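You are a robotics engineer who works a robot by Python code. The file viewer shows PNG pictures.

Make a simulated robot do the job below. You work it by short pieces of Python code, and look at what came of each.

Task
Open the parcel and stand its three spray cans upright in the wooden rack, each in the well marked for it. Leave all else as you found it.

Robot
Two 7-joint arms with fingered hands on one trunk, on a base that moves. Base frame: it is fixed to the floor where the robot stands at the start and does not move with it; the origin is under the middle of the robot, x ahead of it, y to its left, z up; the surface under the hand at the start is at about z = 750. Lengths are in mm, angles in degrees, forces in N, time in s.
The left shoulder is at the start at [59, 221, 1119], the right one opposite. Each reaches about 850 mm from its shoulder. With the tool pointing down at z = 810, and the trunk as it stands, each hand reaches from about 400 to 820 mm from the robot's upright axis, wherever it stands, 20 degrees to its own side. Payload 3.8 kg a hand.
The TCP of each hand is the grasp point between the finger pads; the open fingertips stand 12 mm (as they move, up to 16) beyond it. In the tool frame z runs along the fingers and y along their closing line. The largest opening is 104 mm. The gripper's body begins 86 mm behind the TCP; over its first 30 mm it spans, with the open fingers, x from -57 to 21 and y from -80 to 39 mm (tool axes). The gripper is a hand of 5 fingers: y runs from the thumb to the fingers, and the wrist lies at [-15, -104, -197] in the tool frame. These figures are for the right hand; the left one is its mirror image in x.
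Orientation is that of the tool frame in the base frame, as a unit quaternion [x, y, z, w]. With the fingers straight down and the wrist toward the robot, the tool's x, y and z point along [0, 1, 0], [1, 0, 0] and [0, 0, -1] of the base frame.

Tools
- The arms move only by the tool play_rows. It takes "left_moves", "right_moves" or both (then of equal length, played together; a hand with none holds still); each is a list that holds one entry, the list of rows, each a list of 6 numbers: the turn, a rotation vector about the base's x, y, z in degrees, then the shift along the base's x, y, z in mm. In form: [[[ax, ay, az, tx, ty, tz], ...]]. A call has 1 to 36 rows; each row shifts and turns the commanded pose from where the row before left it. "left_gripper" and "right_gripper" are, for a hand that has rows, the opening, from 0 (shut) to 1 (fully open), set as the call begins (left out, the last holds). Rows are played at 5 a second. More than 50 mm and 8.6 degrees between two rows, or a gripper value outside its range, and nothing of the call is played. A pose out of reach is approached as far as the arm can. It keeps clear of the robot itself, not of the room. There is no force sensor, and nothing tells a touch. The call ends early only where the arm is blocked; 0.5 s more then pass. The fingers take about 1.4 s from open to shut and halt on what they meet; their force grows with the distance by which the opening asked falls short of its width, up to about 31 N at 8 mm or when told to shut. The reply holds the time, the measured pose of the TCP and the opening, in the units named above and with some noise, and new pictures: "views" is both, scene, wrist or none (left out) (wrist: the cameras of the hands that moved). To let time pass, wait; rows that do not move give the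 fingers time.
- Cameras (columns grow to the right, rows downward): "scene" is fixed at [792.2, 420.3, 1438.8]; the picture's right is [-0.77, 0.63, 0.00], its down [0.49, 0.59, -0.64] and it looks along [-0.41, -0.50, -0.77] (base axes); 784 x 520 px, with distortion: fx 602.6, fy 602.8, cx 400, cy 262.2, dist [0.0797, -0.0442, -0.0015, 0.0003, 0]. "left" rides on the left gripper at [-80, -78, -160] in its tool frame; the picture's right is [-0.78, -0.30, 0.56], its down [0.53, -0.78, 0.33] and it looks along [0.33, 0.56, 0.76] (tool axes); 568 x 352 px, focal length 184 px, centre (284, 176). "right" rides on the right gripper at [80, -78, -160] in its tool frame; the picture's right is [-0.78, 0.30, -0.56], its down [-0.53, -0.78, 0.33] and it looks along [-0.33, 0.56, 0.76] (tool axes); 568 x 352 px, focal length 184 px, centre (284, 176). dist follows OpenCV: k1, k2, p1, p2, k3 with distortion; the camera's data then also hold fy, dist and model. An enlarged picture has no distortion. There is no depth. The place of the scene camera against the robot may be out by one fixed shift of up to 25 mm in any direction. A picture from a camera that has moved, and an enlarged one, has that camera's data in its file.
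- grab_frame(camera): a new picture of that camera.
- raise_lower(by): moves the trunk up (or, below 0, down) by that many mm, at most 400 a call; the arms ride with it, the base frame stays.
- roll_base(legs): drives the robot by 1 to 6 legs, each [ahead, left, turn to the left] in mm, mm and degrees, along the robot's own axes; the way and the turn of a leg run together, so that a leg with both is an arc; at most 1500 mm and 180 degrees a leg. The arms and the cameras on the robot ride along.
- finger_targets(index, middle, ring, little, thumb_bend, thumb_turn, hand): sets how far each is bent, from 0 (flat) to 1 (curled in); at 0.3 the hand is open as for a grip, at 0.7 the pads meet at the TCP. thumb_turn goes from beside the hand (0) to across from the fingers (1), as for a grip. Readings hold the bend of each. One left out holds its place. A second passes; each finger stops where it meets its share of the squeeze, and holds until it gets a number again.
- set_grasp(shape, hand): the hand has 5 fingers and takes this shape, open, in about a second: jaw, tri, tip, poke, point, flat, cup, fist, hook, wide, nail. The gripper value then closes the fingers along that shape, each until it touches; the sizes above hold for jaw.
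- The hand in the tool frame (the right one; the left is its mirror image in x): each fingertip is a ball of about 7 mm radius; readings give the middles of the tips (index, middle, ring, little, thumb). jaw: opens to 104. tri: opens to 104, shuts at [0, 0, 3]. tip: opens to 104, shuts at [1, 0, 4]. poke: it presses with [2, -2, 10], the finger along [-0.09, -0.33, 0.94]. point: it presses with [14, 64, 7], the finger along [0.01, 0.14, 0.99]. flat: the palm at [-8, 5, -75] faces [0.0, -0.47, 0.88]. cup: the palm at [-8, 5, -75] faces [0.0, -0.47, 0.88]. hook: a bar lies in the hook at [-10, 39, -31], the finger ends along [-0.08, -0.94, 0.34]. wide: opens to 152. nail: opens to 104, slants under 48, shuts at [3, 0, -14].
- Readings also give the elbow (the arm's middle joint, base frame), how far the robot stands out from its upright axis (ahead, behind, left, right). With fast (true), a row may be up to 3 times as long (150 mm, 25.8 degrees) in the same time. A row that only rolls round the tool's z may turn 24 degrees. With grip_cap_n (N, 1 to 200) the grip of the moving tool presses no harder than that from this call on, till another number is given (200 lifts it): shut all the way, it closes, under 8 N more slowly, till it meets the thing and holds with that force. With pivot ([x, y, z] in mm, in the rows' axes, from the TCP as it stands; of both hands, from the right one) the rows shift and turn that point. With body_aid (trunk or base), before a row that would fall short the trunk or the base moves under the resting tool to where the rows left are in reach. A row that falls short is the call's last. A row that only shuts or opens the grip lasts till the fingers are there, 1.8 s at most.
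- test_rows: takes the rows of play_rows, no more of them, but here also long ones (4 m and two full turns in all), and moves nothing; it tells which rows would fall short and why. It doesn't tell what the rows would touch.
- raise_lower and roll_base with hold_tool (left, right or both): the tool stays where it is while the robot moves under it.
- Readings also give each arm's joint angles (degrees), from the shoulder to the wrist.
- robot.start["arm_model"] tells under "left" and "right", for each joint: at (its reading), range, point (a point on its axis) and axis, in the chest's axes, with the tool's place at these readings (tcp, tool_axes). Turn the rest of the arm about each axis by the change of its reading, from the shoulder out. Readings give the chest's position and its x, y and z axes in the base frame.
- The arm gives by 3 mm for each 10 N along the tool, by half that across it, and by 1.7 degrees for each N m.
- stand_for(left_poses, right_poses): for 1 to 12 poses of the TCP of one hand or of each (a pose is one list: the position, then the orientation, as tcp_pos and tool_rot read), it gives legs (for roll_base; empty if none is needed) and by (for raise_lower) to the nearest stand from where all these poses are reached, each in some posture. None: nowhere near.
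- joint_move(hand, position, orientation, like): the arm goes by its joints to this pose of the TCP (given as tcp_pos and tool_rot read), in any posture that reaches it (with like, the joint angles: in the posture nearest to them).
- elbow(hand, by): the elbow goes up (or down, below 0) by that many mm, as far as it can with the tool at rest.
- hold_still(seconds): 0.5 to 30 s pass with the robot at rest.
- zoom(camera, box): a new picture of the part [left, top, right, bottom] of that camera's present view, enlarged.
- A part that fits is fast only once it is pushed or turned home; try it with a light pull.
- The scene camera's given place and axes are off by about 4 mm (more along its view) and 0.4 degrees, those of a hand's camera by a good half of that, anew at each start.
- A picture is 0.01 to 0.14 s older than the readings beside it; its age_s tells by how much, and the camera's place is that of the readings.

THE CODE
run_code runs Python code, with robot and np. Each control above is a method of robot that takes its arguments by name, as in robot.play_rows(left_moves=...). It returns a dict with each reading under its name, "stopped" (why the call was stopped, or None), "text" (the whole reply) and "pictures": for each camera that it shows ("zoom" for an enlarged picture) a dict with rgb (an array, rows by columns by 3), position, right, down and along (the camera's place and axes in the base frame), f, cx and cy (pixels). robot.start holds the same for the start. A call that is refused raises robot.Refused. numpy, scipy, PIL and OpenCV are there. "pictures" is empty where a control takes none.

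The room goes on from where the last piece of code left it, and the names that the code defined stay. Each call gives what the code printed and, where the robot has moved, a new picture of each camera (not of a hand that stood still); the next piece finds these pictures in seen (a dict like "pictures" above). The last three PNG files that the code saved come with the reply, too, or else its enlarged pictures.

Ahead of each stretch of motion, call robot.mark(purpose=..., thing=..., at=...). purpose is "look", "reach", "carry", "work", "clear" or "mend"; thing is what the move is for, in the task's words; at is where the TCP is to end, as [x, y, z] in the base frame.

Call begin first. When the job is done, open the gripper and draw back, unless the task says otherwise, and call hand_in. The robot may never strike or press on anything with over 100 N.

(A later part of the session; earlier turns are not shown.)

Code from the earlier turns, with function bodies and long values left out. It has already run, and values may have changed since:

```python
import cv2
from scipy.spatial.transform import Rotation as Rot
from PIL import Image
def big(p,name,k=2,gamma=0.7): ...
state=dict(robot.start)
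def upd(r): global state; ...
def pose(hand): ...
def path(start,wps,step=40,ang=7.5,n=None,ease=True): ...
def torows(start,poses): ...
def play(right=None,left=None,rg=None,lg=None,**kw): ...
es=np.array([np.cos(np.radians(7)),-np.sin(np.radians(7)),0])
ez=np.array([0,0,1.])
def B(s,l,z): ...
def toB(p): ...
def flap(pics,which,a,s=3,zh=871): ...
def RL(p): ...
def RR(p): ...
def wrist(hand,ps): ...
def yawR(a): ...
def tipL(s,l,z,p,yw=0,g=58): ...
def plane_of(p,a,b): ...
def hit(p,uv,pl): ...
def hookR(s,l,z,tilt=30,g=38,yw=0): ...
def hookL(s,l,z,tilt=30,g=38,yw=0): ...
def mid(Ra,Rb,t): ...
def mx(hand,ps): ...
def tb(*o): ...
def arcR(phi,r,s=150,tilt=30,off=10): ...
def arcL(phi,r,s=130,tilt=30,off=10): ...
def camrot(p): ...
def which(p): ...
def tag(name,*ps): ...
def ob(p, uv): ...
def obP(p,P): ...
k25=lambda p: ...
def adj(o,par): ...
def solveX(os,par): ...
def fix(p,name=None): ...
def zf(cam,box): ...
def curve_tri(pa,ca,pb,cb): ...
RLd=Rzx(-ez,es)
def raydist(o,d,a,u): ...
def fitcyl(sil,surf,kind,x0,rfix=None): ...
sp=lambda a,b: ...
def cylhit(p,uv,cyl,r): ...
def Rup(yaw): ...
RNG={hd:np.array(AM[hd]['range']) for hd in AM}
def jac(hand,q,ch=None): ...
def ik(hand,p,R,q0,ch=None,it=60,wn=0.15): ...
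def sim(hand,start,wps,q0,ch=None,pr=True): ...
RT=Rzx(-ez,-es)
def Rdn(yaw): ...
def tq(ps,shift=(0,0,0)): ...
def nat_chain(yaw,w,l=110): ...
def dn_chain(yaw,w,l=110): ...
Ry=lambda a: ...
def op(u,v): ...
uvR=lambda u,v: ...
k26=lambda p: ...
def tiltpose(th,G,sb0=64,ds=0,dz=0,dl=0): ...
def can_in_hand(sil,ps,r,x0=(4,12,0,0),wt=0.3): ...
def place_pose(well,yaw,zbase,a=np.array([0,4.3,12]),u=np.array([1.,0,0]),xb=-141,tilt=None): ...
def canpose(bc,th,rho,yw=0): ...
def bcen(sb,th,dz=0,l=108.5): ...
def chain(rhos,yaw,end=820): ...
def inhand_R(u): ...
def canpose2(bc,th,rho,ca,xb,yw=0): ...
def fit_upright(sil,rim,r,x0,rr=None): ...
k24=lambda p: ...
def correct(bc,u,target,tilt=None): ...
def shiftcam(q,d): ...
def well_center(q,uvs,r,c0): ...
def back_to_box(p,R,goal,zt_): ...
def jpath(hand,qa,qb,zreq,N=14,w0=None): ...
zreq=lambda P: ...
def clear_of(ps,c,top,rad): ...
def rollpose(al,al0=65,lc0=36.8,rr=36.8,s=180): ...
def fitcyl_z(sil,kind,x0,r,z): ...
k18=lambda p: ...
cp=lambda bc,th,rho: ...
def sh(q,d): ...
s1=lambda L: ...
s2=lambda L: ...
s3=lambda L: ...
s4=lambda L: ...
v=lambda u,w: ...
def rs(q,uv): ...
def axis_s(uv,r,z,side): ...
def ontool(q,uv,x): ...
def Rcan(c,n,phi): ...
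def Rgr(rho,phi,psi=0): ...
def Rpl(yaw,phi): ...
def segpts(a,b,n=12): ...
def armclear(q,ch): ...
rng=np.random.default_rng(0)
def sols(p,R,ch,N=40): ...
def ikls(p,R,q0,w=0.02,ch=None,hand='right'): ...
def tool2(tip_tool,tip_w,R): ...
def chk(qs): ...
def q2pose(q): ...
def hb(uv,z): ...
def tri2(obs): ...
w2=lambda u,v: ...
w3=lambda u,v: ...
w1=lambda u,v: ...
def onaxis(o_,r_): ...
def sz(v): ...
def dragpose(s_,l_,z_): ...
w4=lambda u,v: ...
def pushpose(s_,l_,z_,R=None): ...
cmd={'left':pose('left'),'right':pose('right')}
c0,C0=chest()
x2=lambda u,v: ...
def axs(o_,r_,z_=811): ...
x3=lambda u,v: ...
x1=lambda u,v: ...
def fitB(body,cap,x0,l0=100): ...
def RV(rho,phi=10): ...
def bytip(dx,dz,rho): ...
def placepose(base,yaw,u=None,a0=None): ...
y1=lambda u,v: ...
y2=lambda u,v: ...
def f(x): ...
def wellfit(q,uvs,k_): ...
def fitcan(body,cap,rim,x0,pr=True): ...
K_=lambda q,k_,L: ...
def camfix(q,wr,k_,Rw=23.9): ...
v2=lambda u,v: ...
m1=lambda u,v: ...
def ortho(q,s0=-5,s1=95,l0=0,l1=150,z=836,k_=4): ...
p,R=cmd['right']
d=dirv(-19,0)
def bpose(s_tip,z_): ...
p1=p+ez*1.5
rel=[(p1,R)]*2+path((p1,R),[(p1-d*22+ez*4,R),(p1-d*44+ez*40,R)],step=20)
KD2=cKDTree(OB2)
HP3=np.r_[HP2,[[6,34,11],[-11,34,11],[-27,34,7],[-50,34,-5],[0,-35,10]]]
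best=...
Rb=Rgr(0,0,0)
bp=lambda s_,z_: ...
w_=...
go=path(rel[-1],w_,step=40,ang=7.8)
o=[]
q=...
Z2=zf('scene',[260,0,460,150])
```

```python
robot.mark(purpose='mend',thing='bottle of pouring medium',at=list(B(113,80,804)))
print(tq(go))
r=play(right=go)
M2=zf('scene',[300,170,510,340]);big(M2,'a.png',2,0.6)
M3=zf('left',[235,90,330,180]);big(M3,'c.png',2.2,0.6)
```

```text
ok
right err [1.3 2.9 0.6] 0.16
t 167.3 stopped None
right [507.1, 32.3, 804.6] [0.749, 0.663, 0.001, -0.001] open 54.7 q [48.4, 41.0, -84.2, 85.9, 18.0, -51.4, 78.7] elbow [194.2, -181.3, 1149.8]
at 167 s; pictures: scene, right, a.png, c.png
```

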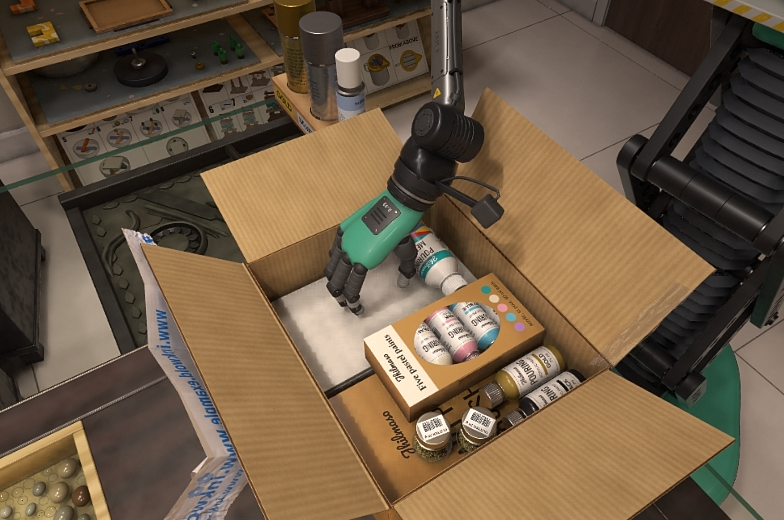

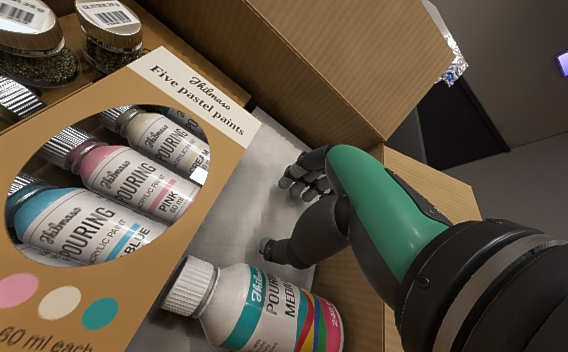

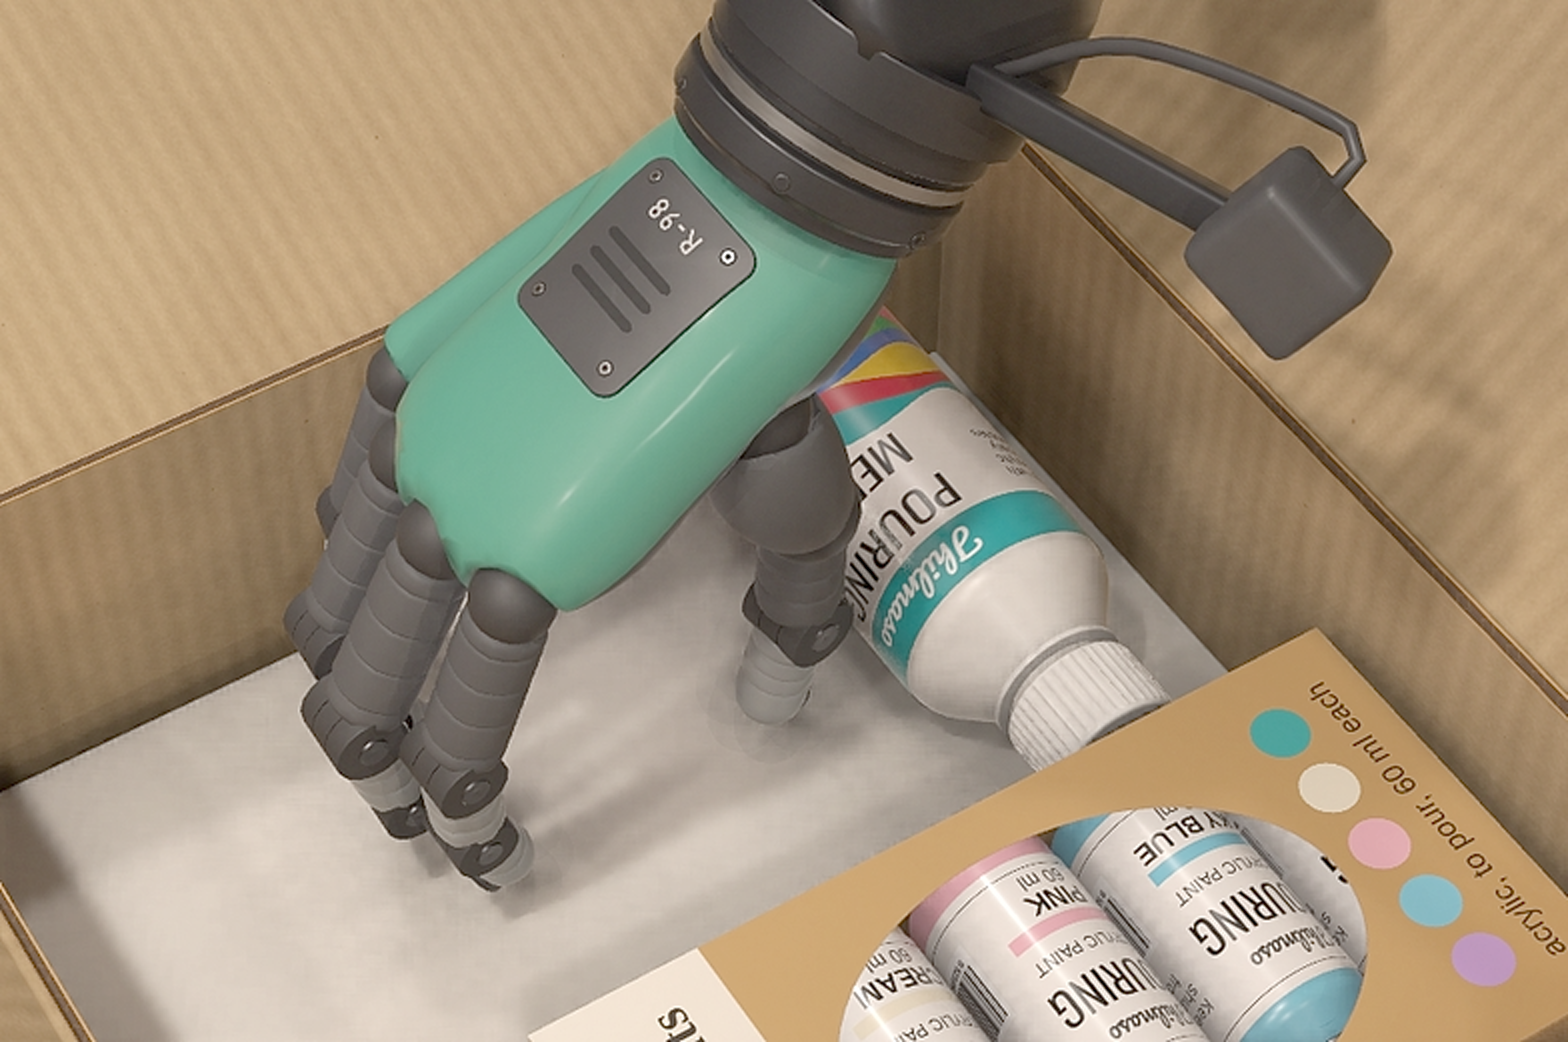

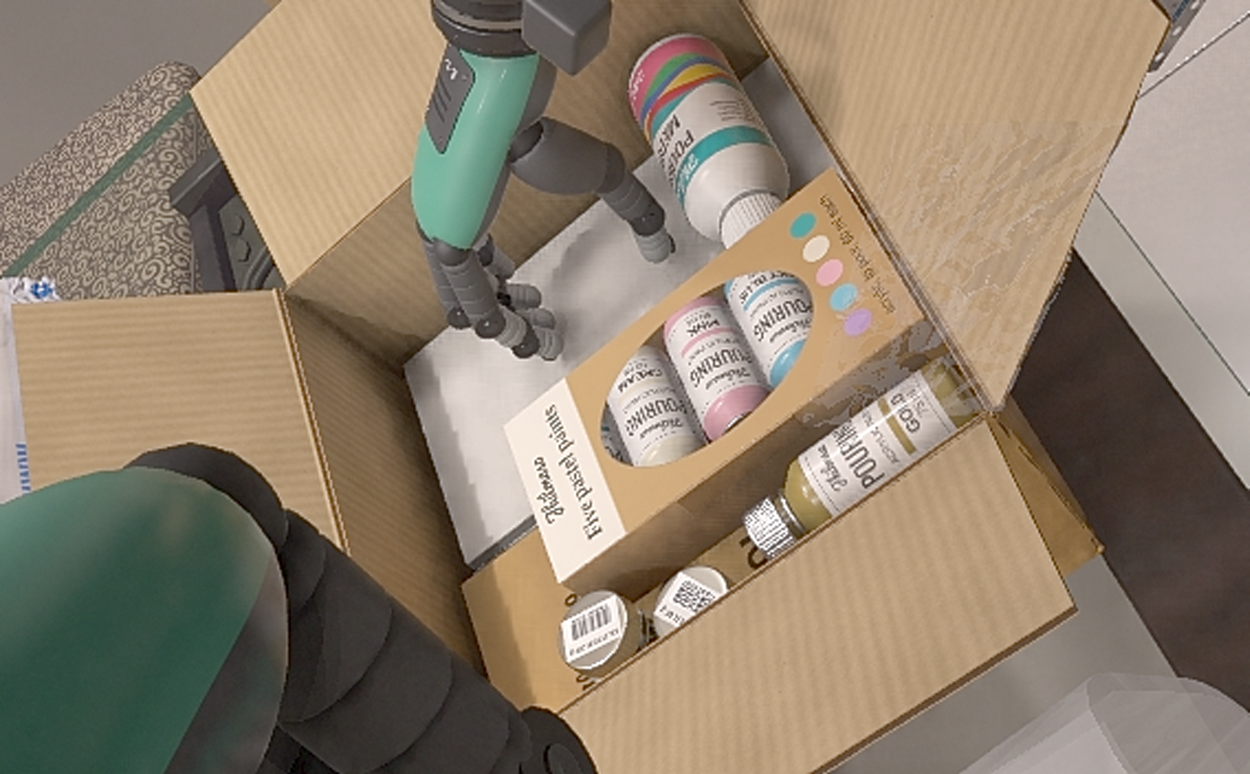

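```python
r=play(right=[bp(s_,803) for s_ in (127,123.5,121,118.5,116,114,112.7,112)])
M2=zf('scene',[300,170,510,340]);big(M2,'a.png',2,0.6)
ims=[]
for nm in ['A1','V2','M1','M2']:
    im=ortho(globals()[nm],k_=3.4).copy();cv2.putText(im,nm,(5,20),0,0.7,(255,0,0),2);ims.append(im)
Image.fromarray(np.concatenate(ims,1)).save('b.png')
```

```text
right err [ 1.5  1.1 -0.9] 0.12
t 169.1 stopped None
right [488.4, 32.9, 802.1] [0.749, 0.663, 0.001, 0.0] open 54.5 q [46.5, 42.9, -84.1, 90.0, 15.4, -53.1, 81.0] elbow [183.1, -187.3, 1149.8]
at 169 s; pictures: scene, right, a.png, b.png
```

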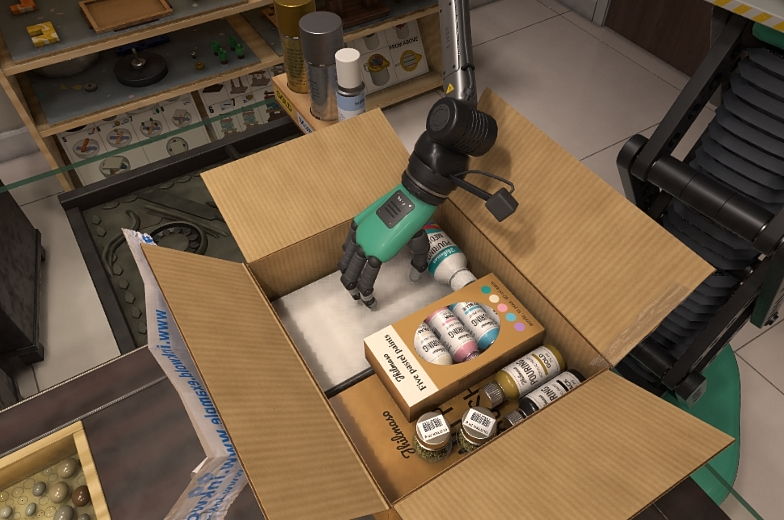

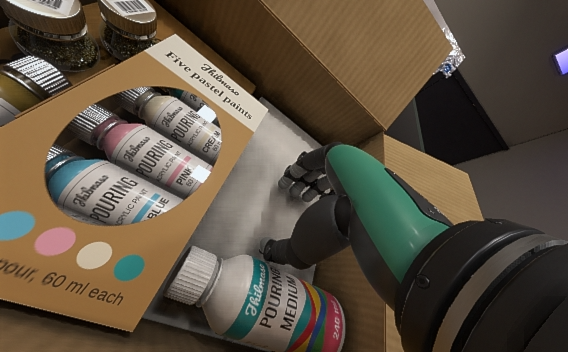

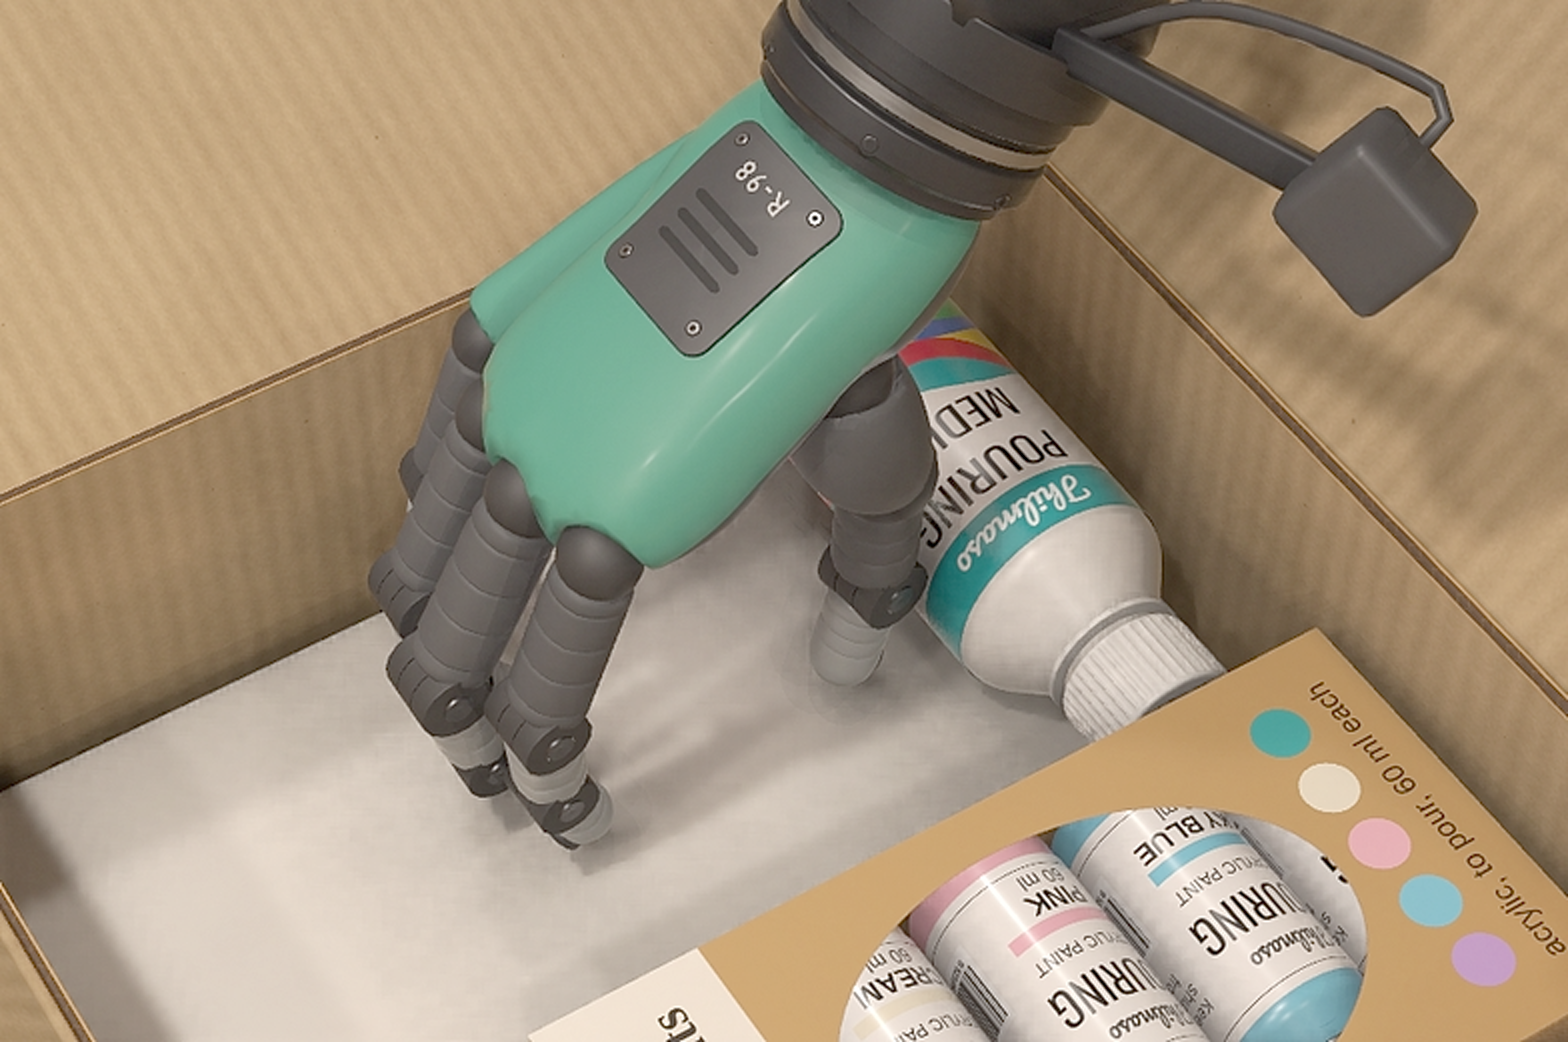

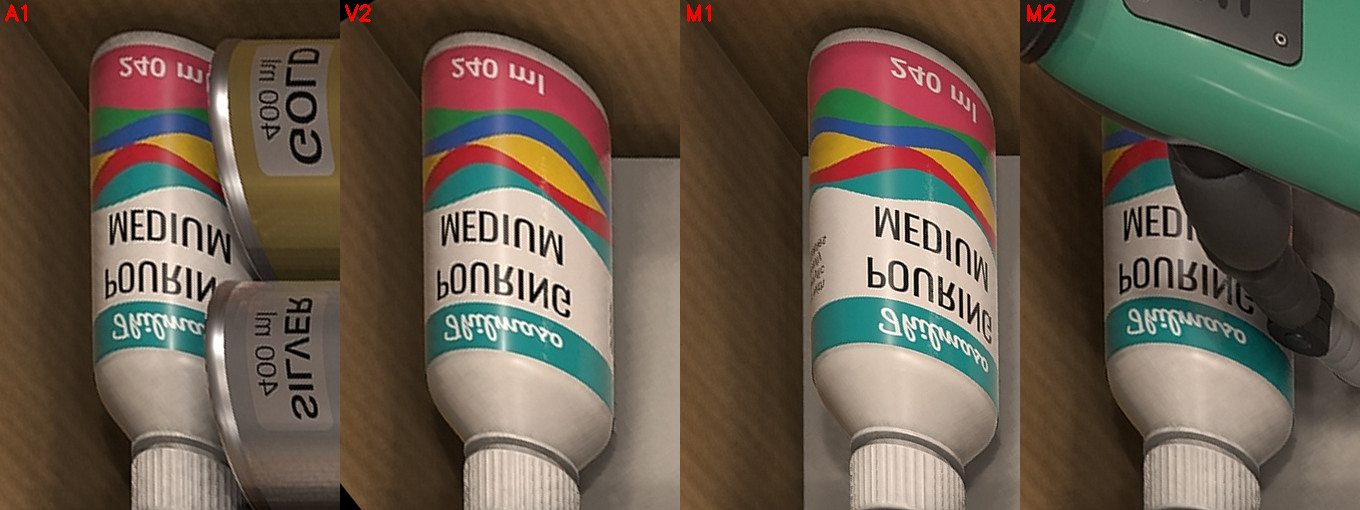

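```python
def tl(ps):
    r=robot.test_rows(left_moves=[torows(cmd['left'],ps)]);t=r['text'].split('\nleft fingertips')[0]
    return 'ok' if 'every row' in t else t[:420]
pl,Rl=cmd['left'];print(pl,state['left_joint angles'])
for nm,Rt in [('RLd',RLd)]:
    ps=path((pl,Rl),[(B(110,330,1130),Rt),(B(150,150,1060),Rt),(B(120,180,930),Rt),(B(100,200,842),Rt)],step=40)
    print(nm,len(ps),tl(ps))
loL,hiL=RNG['left'].T;print(RNG['left'].T)
for dy,dz in ((0,0),(-100,0),(-100,-180),(0,-180)):
    ch=(c0+np.array([0,dy,0]),C0) if dz==0 else (np.array([20.6,209.6+dy,1124.5]),np.array([[0.9848,0,0.1739],[0,1,0],[-0.1739,0,0.9848]]))
    out=[]
    for i in range(14):
        g=loL+(hiL-loL)*rng.uniform(0.15,0.85,7)
        q,e=ikls(B(100,200,842),RLd,g,w=0.01,ch=ch,hand='left')
        if e<1: out.append(q.round().astype(int).tolist())
    print(dy,dz,out[:5])
```

```text
[ 494.5  560.3 1144.7] [-54.2, 132.0, 32.6, 63.7, 161.5, -82.8, -104.4]
RLd 20 left hand would fall short: row 8, 9, 10, 11, 12, 13, 15, 17, 18, 19, 20 (row 8: joint 1, 2 at its end (1 is at the shoulder); short by 26.0 mm and 0.0 degrees; another posture of the arm reaches the last pose; with body_aid the robot looks for a place from which the rows are in reach)
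[[ -66.  -23. -147.    2. -164. -115. -172.]
 [ 170.  147.  147.  144.  164.  115.  172.]]
0 0 [[55, 5, -71, 44, 91, -59, -74], [42, -6, -30, 44, 51, -74, -79], [74, 4, -117, 44, -38, 44, 97], [51, 3, -61, 44, -99, 63, 106], [51, 3, -61, 44, 82, -63, -74]]
-100 0 [[40, 11, -39, 56, 67, -76, -80], [37, 7, -28, 56, -122, 80, 98], [34, -18, 16, 56, 13, -93, -100], [39, 10, -35, 56, 64, -77, -81], [47, 18, -57, 56, -96, 67, 102]]
-100 -180 [[-62, 147, 54, 93, -36, 43, 110], [108, 38, -113, 93, -51, 48, 119], [88, 40, -87, 93, -70, 60, 127], [42, 4, -16, 93, -127, 109, 120], [52, 23, -36, 93, 75, -92, -52]]
0 -180 [[130, 3, -147, 85, 13, 35, 87], [72, 21, -65, 85, 87, -72, -43], [51, 3, -34, 85, 58, -95, -50], [130, 3, -147, 85, 13, 35, 87], [49, 1, -31, 85, 55, -97, -51]]
at 169 s; pictures: scene
```

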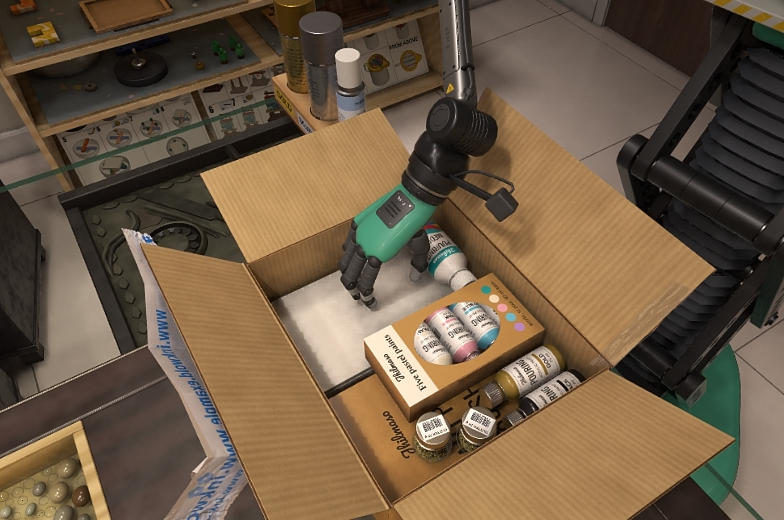

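```python
def camat(p_,qq):
    R_=Rot.from_quat(qq);return dict(position=np.array(p_)+R_.apply([80,-78,-160]),right=R_.apply([-0.78,0.30,-0.56]),down=R_.apply([-0.53,-0.78,0.33]),along=R_.apply([-0.33,0.56,0.76]),f=184.,cx=284.,cy=176.)
def ray0(c,uv):
    d=c['along']+c['right']*(uv[0]-284)/184+c['down']*(uv[1]-176)/184;return c['position'],d/np.linalg.norm(d)
for p_,qq,uv in [((291.7,-469,1082),[0.641,0.404,0.562,-0.332],(111,260)),((318.2,-418.3,924),[0.641,0.404,0.563,-0.331],(90,253))]:
    o,d_=ray0(camat(p_,qq),uv);print([(o+d_*(y-o[1])/d_[1]).round() for y in (950,1200,1500,2000)])
qL=np.array(state['left_joint angles'])
pH=B(130,215,1105)
def fkL(q):
    P,R_,J,ps=jac('left',q);return P,R_,ps
for g in ([70,25,-85,80,100,-80,-70],[100,25,-120,80,130,-80,-60],[45,15,-50,80,80,-90,-70]):
    qH,e=ikls(pH,RLd,np.array(g,float),hand='left');print('target',qH.round(),round(e,1),fkL(qH)[2][3].round())
    for t in np.linspace(0,1,7):
        P,R_,ps=fkL(qL+(qH-qL)*t);print('   ',P.round(),R_[:,2].round(2).tolist(),'elbow',ps[3].round())
```

```text
[array([ 824.,  950., 1119.]), array([ 935., 1200., 1109.]), array([1069., 1500., 1096.]), array([1290., 2000., 1075.])]
[array([ 827.,  950., 1072.]), array([ 937., 1200., 1080.]), array([1070., 1500., 1090.]), array([1291., 2000., 1107.])]
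target [ 81.  15. -75.  63. 105. -74. -53.] 0.0 [ 302.  480. 1268.]
    [ 495.  561. 1145.] [0.0, -0.0, -1.0] elbow [ 200.  637. 1406.]
    [ 429.  732. 1158.] [0.03, 0.03, -1.0] elbow [ 103.  698. 1393.]
    [ 370.  776. 1080.] [-0.0, -0.13, -0.99] elbow [  47.  722. 1317.]
    [392. 689. 985.] [-0.06, -0.36, -0.93] elbow [  62.  708. 1224.]
    [466. 515. 962.] [-0.17, -0.45, -0.88] elbow [ 141.  657. 1170.]
    [ 519.  321. 1020.] [-0.21, -0.31, -0.93] elbow [ 239.  577. 1187.]
    [ 521.  164. 1105.] [0.0, -0.0, -1.0] elbow [ 302.  480. 1268.]
target [  99.   15. -105.   63.  135.  -61.  -62.] 0.0 [ 303.  480. 1342.]
    [ 495.  561. 1145.] [0.0, -0.0, -1.0] elbow [ 200.  637. 1406.]
    [ 431.  735. 1159.] [0.07, -0.01, -1.0] elbow [  98.  699. 1395.]
    [ 383.  766. 1074.] [0.08, -0.23, -0.97] elbow [  45.  723. 1315.]
    [424. 652. 987.] [0.03, -0.49, -0.87] elbow [  74.  706. 1225.]
    [496. 455. 987.] [-0.11, -0.58, -0.81] elbow [ 166.  653. 1189.]
    [ 522.  268. 1048.] [-0.2, -0.4, -0.89] elbow [ 261.  573. 1236.]
    [ 521.  164. 1105.] [0.0, 0.0, -1.0] elbow [ 303.  480. 1342.]
target [ 66.   6. -45.  64.  77. -90. -53.] 0.0 [ 289.  443. 1204.]
    [ 495.  561. 1145.] [0.0, -0.0, -1.0] elbow [ 200.  637. 1406.]
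    [ 423.  733. 1154.] [0.0, 0.05, -1.0] elbow [ 104.  700. 1386.]
    [ 353.  783. 1073.] [-0.06, -0.08, -1.0] elbow [  45.  723. 1305.]
    [361. 708. 971.] [-0.14, -0.27, -0.95] elbow [  54.  703. 1205.]
    [433. 545. 933.] [-0.22, -0.35, -0.91] elbow [ 126.  642. 1138.]
    [505. 349. 988.] [-0.23, -0.24, -0.94] elbow [ 222.  551. 1138.]
    [ 521.  164. 1105.] [0.0, -0.0, -1.0] elbow [ 289.  443. 1204.]
at 169 s; pictures: none, as the robot has not moved
```

```python
for xb,yb,zb in [(330,590,1150),(300,560,1150),(350,520,1150),(280,600,1160),(330,640,1150),(380,600,1150),(260,520,1170)]:
    ps=path((pl,Rl),[(np.array([xb,yb,zb]),RLd),(np.array([400,370,1160.]),RLd),(B(130,215,1110),RLd),(B(130,170,1000),RLd),(B(100,200,842),RLd)],step=40)
    print((xb,yb,zb),len(ps),tl(ps)[:150])
qH,e=ikls(pH,RLd,np.array([81,15,-75,63,105,-74,-53.]),hand='left')
qs=jpath('left',qL,qH,lambda P:1140 if P[1]>300 else 1100,N=14)
for q in qs:
    P,R_,ps_=fkL(q);print('   ',P.round(),R_[:,2].round(2).tolist(),q.round())
wp=[(fkL(q)[0],Rot.from_matrix(fkL(q)[1])) for q in qs[:-1]]+[(pH,RLd)]
psj=path((pl,Rl),wp,step=40);print(len(psj),tl(psj+path(psj[-1],[(B(130,170,1000),RLd),(B(100,200,842),RLd)]))[:200])
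```

```text
(330, 590, 1150) 29 left hand would fall short: row 17, 18, 19, 20, 21, 22, 23, 24, 25, 26, 27, 29 (row 17: joint 1, 2 at its end (1 is at the shoulder); short by 26.0 mm
(300, 560, 1150) 31 left hand would fall short: row 18, 19, 20, 21, 22, 23, 24, 25, 26, 27, 28, 30 (row 18: joint 1, 2 at its end (1 is at the shoulder); short by 15.0 mm
(350, 520, 1150) 25 left hand would fall short: row 14, 15, 16, 17, 18, 19, 20, 21, 22, 23 (row 14: joint 1, 2 at its end (1 is at the shoulder); short by 39.0 mm and 0.0
(280, 600, 1160) 34 left hand would fall short: row 21, 22, 23, 24, 25, 26, 27, 28, 29, 30, 31, 32, 33 (row 21: joint 1, 2 at its end (1 is at the shoulder); short by 24.
(330, 640, 1150) 32 left hand would fall short: row 20, 21, 22, 23, 24, 25, 26, 27, 28, 29, 30, 32 (row 20: joint 1, 2 at its end (1 is at the shoulder); short by 37.0 mm
(380, 600, 1150) 25 left hand would fall short: row 14, 15, 16, 17, 18, 19, 20, 21, 22, 23 (row 14: joint 1, 2 at its end (1 is at the shoulder); short by 15.0 mm and 0.0
(260, 520, 1170) 35 left hand would fall short: row 21, 22, 23, 24, 25, 26, 27, 28, 29, 30, 31, 32, 33, 35 (row 21: joint 1, 2 at its end (1 is at the shoulder); short by
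    [ 481.  560. 1138.] [0.15, 0.01, -0.99] [ -44.  123.   28.   79.  156.  -70. -103.]
    [ 469.  541. 1140.] [0.29, -0.03, -0.96] [ -33.  114.   23.   93.  151.  -60. -102.]
    [ 458.  517. 1151.] [0.41, -0.1, -0.91] [ -22.  105.   17.  103.  146.  -52. -100.]
    [ 451.  495. 1164.] [0.48, -0.2, -0.85] [-10.  95.   9. 109. 143. -49. -96.]
    [ 449.  474. 1174.] [0.48, -0.32, -0.81] [  2.  85.   0. 110. 141. -50. -92.]
    [ 451.  449. 1175.] [0.41, -0.46, -0.79] [ 15.  76. -10. 107. 139. -55. -86.]
    [ 456.  416. 1168.] [0.26, -0.59, -0.77] [ 28.  66. -22. 100. 138. -62. -80.]
    [ 459.  377. 1157.] [0.06, -0.64, -0.77] [ 40.  57. -33.  92. 136. -70. -74.]
    [ 461.  336. 1145.] [-0.13, -0.6, -0.79] [ 51.  48. -43.  83. 134. -78. -69.]
    [ 465.  300. 1134.] [-0.27, -0.49, -0.83] [ 60.  40. -52.  76. 131. -83. -64.]
    [ 473.  267. 1123.] [-0.31, -0.35, -0.88] [ 67.  33. -60.  70. 126. -84. -60.]
    [ 485.  234. 1114.] [-0.28, -0.21, -0.94] [ 73.  27. -66.  66. 120. -83. -57.]
    [ 502.  200. 1107.] [-0.16, -0.09, -0.98] [ 78.  21. -70.  64. 113. -79. -55.]
    [ 521.  164. 1105.] [0.0, -0.0, -1.0] [ 81.  15. -74.  63. 105. -74. -53.]
20 left hand would fall short: row 9, 10, 11, 12, 19, 20, 21, 22, 23, 24, 25, 26, 27 (row 9: joint 1, 5 at its end (1 is at the shoulder); short by 11.0 mm and 4.0 degrees; another posture of the arm rea
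at 169 s; pictures: scene
```

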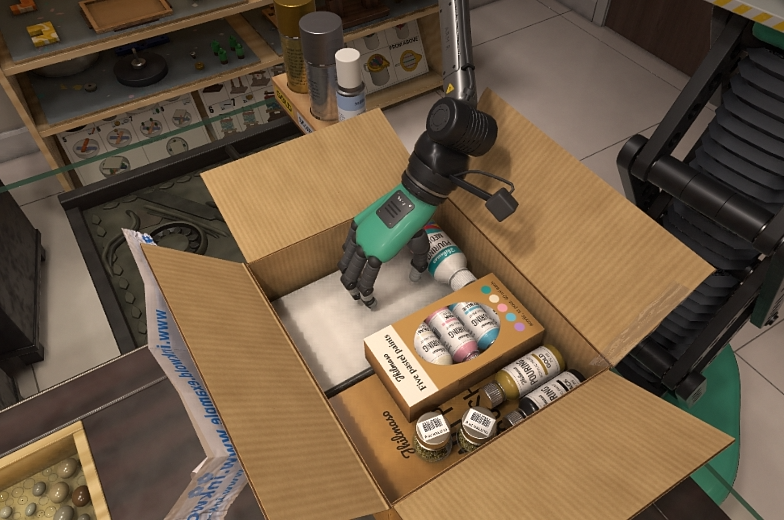

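```python
res=[]
for tx,ty,tz in [(420,400,1160),(380,400,1170),(450,350,1170),(400,330,1170),(440,280,1170),(480,250,1190),(480,200,1200)]:
    for tilt in (0,15):
        Rt=Rot.from_rotvec([np.radians(-tilt),0,0])*RLd
        for g in ([50,50,-45,100,135,-85,-70],[80,45,-80,100,140,-80,-65],[100,45,-105,100,150,-70,-70]):
            qH,e=ikls(np.array([tx,ty,tz],float),Rt,np.array(g,float),hand='left')
            if e>1: continue
            Ps=np.array([fkL(qL+(qH-qL)*t)[0] for t in np.linspace(0,1,13)]);tl_=max(np.degrees(np.arccos(-fkL(qL+(qH-qL)*t)[1][2,2])) for t in np.linspace(0,1,13))
            Ln=np.linalg.norm(np.diff(Ps,axis=0),axis=1).sum()
            res.append((Ln+np.linalg.norm(Ps[-1]-pH),(tx,ty,tz),tilt,qH.round(),Ps[:,2].min().round(),Ps[:,1].max().round(),round(tl_)))
for x in sorted(res,key=lambda x:x[0])[:14]: print(round(x[0]),*x[1:])
```

```text
code173:8: RuntimeWarning: invalid value encountered in arccos
  Ps=np.array([fkL(qL+(qH-qL)*t)[0] for t in np.linspace(0,1,13)]);tl_=max(np.degrees(np.arccos(-fkL(qL+(qH-qL)*t)[1][2,2])) for t in np.linspace(0,1,13))
Traceback (most recent call last):
  File "code173", line 10, in <module>
    res.append((Ln+np.linalg.norm(Ps[-1]-pH),(tx,ty,tz),tilt,qH.round(),Ps[:,2].min().round(),Ps[:,1].max().round(),round(tl_)))
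                                                                                                                    ~~~~~^^^^^
ValueError: cannot convert float NaN to integer
at 169 s; pictures: none, as the robot has not moved
```

```python
res=[]
for tx,ty,tz in [(420,400,1160),(380,400,1170),(350,450,1170),(450,350,1170),(400,330,1170),(440,280,1170),(480,250,1190),(480,200,1200),(400,250,1200)]:
    for tilt in (0,15):
        Rt=Rot.from_rotvec([np.radians(-tilt),0,0])*RLd
        for g in ([50,50,-45,100,135,-85,-70],[80,45,-80,100,140,-80,-65],[100,45,-105,100,150,-70,-70]):
            qH,e=ikls(np.array([tx,ty,tz],float),Rt,np.array(g,float),hand='left')
            if e>1: continue
            F=[fkL(qL+(qH-qL)*t) for t in np.linspace(0,1,13)]
            Ps=np.array([f_[0] for f_ in F]);tl_=max(np.degrees(np.arccos(min(1,-f_[1][2,2]))) for f_ in F)
            Ln=np.linalg.norm(np.diff(Ps,axis=0),axis=1).sum()
            res.append((Ln+np.linalg.norm(Ps[-1]-pH),(tx,ty,tz),tilt,qH.round(),Ps[:,2].min().round(),Ps[:,1].max().round(),round(tl_)))
for x in sorted(res,key=lambda x:x[0])[:16]: print(round(x[0]),*x[1:])
```

```text
707 (350, 450, 1170) 15 [ 49.  82. -40. 111. 136. -79. -72.] 1145.0 650.0 15
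724 (380, 400, 1170) 15 [ 52.  69. -40. 109. 126. -80. -62.] 1135.0 665.0 16
735 (350, 450, 1170) 0 [ 55.  75. -40. 114. 120. -88. -58.] 1145.0 659.0 7
762 (380, 400, 1170) 0 [ 61.  63. -45. 110. 113. -89. -51.] 1125.0 676.0 11
763 (420, 400, 1160) 15 [ 56.  61. -43.  99. 122. -83. -64.] 1117.0 690.0 17
764 (400, 330, 1170) 15 [ 58.  57. -45. 107. 118. -77. -54.] 1106.0 680.0 18
776 (380, 400, 1170) 15 [ 82.  75. -76. 109. 136. -72. -69.] 1138.0 690.0 18
784 (350, 450, 1170) 15 [ 82.  85. -76. 111. 140. -77. -75.] 1145.0 684.0 16
789 (400, 330, 1170) 15 [ 83.  64. -76. 107. 131. -66. -61.] 1117.0 695.0 21
795 (350, 450, 1170) 0 [ 86.  80. -75. 114. 126. -82. -62.] 1145.0 687.0 8
798 (380, 400, 1170) 0 [ 88.  69. -77. 110. 123. -79. -56.] 1129.0 695.0 12
798 (420, 400, 1160) 0 [ 64.  57. -48. 101. 110. -90. -54.] 1105.0 699.0 12
799 (420, 400, 1160) 15 [ 82.  68. -76.  99. 135. -74. -72.] 1120.0 708.0 20
803 (400, 330, 1170) 0 [ 67.  51. -51. 107. 107. -87. -43.] 1097.0 690.0 15
805 (450, 350, 1170) 15 [ 63.  51. -47.  94. 118. -82. -60.] 1099.0 707.0 20
817 (400, 330, 1170) 0 [ 91.  57. -80. 107. 120. -74. -49.] 1109.0 702.0 16
at 169 s; pictures: none, as the robot has not moved
```

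```python
p,R=cmd['right']
rest=(np.array([400,-150,1090.]),Rgr(15,0,0))
robot.mark(purpose='clear',thing='bottle of pouring medium',at=list(rest[0]))
ps=path((p,R),[(p+es*9+ez*12,R),(p+es*12+ez*95,R),(np.array([465,-35,1010.]),mid(R,rest[1],0.5)),rest],step=38)
q=np.array(state['right_joint angles']);o=[]
for p_,R_ in ps:
    q,e=ikls(p_,R_,q);o.append((round(KD2.query(p_+R_.apply(HP3))[0].min()),round(armclear(q,None))))
t=tq(ps);print(len(ps),t,o,q.round())
if t=='ok': r=play(right=ps)
```

```text
12 ok [(32, 110), (31, 134), (42, 160), (67, 179), (89, 191), (110, 203), (128, 214), (142, 227), (155, 242), (165, 259), (161, 277), (157, 286)] [ 53. 108. -68. 139.  34. -41.  72.]
right err [ 0.2  1.6 -0.7] 0.11
t 172.0 stopped None
right [400.2, -148.4, 1089.3] [0.743, 0.657, 0.087, 0.097] open 54.5 q [58.2, 107.0, -72.3, 139.2, 34.9, -42.2, 70.3] elbow [-29.8, -301.0, 1346.3]
at 172 s; pictures: scene, right
```

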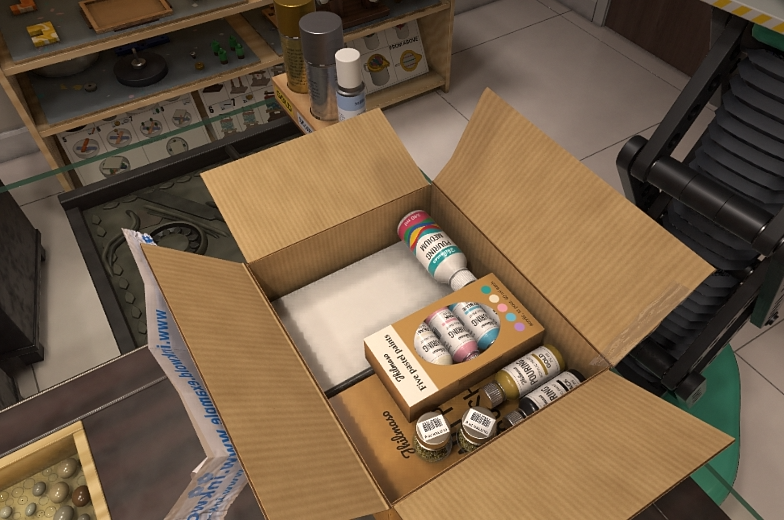

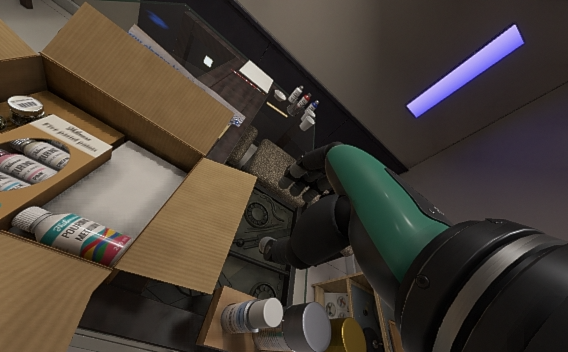

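```python
Rt=Rot.from_rotvec([np.radians(-10),0,0])*RLd
pt=np.array([390,385,1180.])
qH,e=ikls(pt,Rt,np.array([52,66,-40,109,122,-82,-60.]),hand='left');print(qH.round(),e)
print(np.array([fkL(qL+(qH-qL)*t)[0] for t in np.linspace(0,1,7)]).round())
robot.mark(purpose='carry',thing='plastic cover sheet of the parcel',at=list(B(100,200,845)))
r=upd(robot.joint_move(hand='left',position=list(pt),orientation=list(Rt.as_quat()),like=list(qH)))
print(r['stopped'],state['left_tcp_pos'],state['left_joint angles'],state['left_elbow'],state['left_opening'])
cmd['left']=pose('left')
```

```text
[ 57.  62. -41. 108. 119. -84. -55.] 0.00077254672457255
[[ 495.  562. 1142.]
 [ 444.  644. 1172.]
 [ 396.  674. 1167.]
 [ 373.  650. 1143.]
 [ 378.  582. 1130.]
 [ 391.  487. 1143.]
 [ 390.  385. 1180.]]
Traceback (most recent call last):
  File "code176", line 6, in <module>
    r=upd(robot.joint_move(hand='left',position=list(pt),orientation=list(Rt.as_quat()),like=list(qH)))
          ~~~~~~~~~~~~~~~~^^^^^^^^^^^^^^^^^^^^^^^^^^^^^^^^^^^^^^^^^^^^^^^^^^^^^^^^^^^^^^^^^^^^^^^^^^^^
Refused: it found no way there; nothing moved
at 172 s; pictures: scene
```

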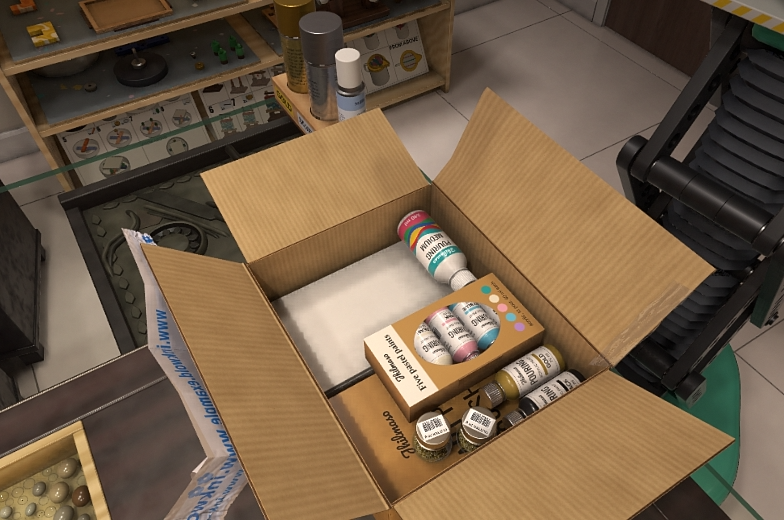

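```python
done=False
for pt,tilt,g in [((380,400,1165),18,[45,68,-33,109,124,-80,-62]),((365,425,1165),18,[42,74,-32,110,130,-79,-66]),((350,450,1160),15,[42,78,-32,111,132,-80,-70]),((350,470,1150),20,[35,80,-28,108,138,-78,-76])]:
    pt=np.array(pt,float);Rt=Rot.from_rotvec([np.radians(-tilt),0,0])*RLd
    qH,e=ikls(pt,Rt,np.array(g,float),hand='left')
    Ps=np.array([fkL(qL+(qH-qL)*t)[0] for t in np.linspace(0,1,9)]);dev=np.linalg.norm(Ps-np.linspace(Ps[0],Ps[-1],9),axis=1).max()
    print(pt,qH.round(),round(e,1),'dev',round(dev),'minz',Ps[:,2].min().round())
    try:
        r=upd(robot.joint_move(hand='left',position=list(pt),orientation=list(Rt.as_quat()),like=list(qH)));done=True;break
    except robot.Refused as ex: print('refused',ex)
if done:
    print(r['stopped'],state['left_tcp_pos'],state['left_joint angles'],state['left_elbow'],state['left_opening'])
    cmd['left']=pose('left')
```

```text
[ 380.  400. 1165.] [ 44.  67. -32. 108. 126. -81. -63.] 0.0 dev 171 minz 1130.0
refused it found no way there; nothing moved
[ 365.  425. 1165.] [ 40.  74. -30. 110. 131. -80. -68.] 0.0 dev 150 minz 1141.0
None [365.1, 425.6, 1165.5] [37.5, 72.1, -26.7, 109.5, 129.8, -81.1, -67.3] [100.1, 705.5, 1242.5] 0.0
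at 177 s; pictures: scene, left
```

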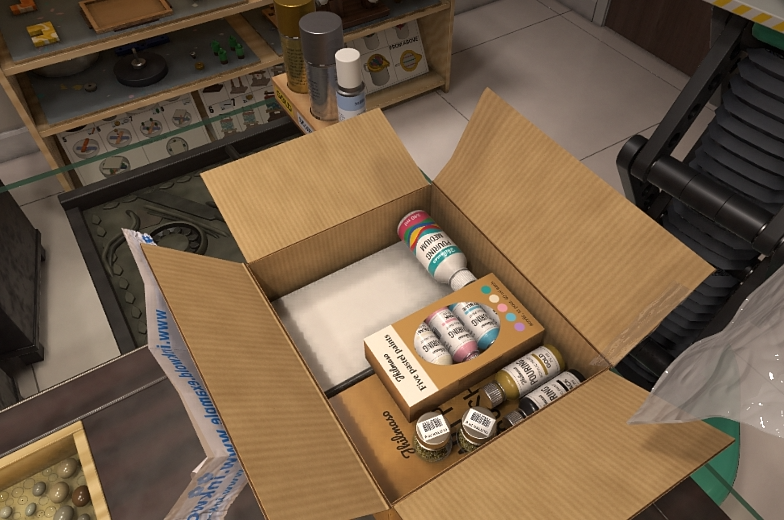

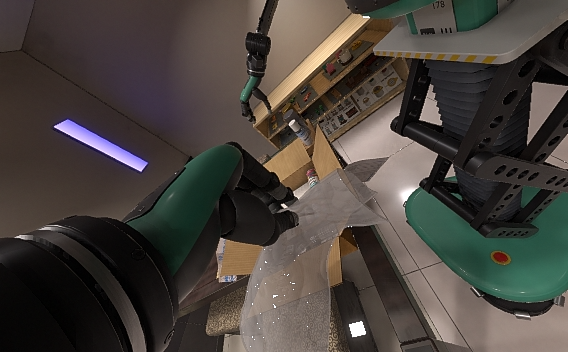

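```python
pl,Rl=cmd['left']
ps=path((pl,Rl),[(np.array([455,280,1140.]),mid(Rl,RLd,0.6)),(B(112,200,1075),RLd)],step=38)
t=tl(ps+path(ps[-1],[(B(125,175,980),RLd),(B(100,200,842),RLd)]));print(len(ps),t)
if t=='ok': r=play(left=ps)
N1=zf('scene',[230,100,720,500]);big(N1,'a.png',2,0.7)
N2=fix(robot.grab_frame(camera='right')['pictures']['right'],'right');big(N2,'b.png',2.4,0.6)
N3=zf('left',[170,100,460,352]);big(N3,'c.png',2.4,0.6)
```

```text
10 ok
left err [ 0.5 -0.9  0. ] 0.34
t 179.4 stopped None
left [502.0, 150.0, 1075.0] [0.998, -0.062, -0.002, -0.002] open 0.0 q [68.5, 12.2, -60.1, 68.2, 88.0, -79.1, -49.8] elbow [288.5, 467.3, 1215.0]
at 180 s; pictures: scene, left, a.png, b.png, c.png
```

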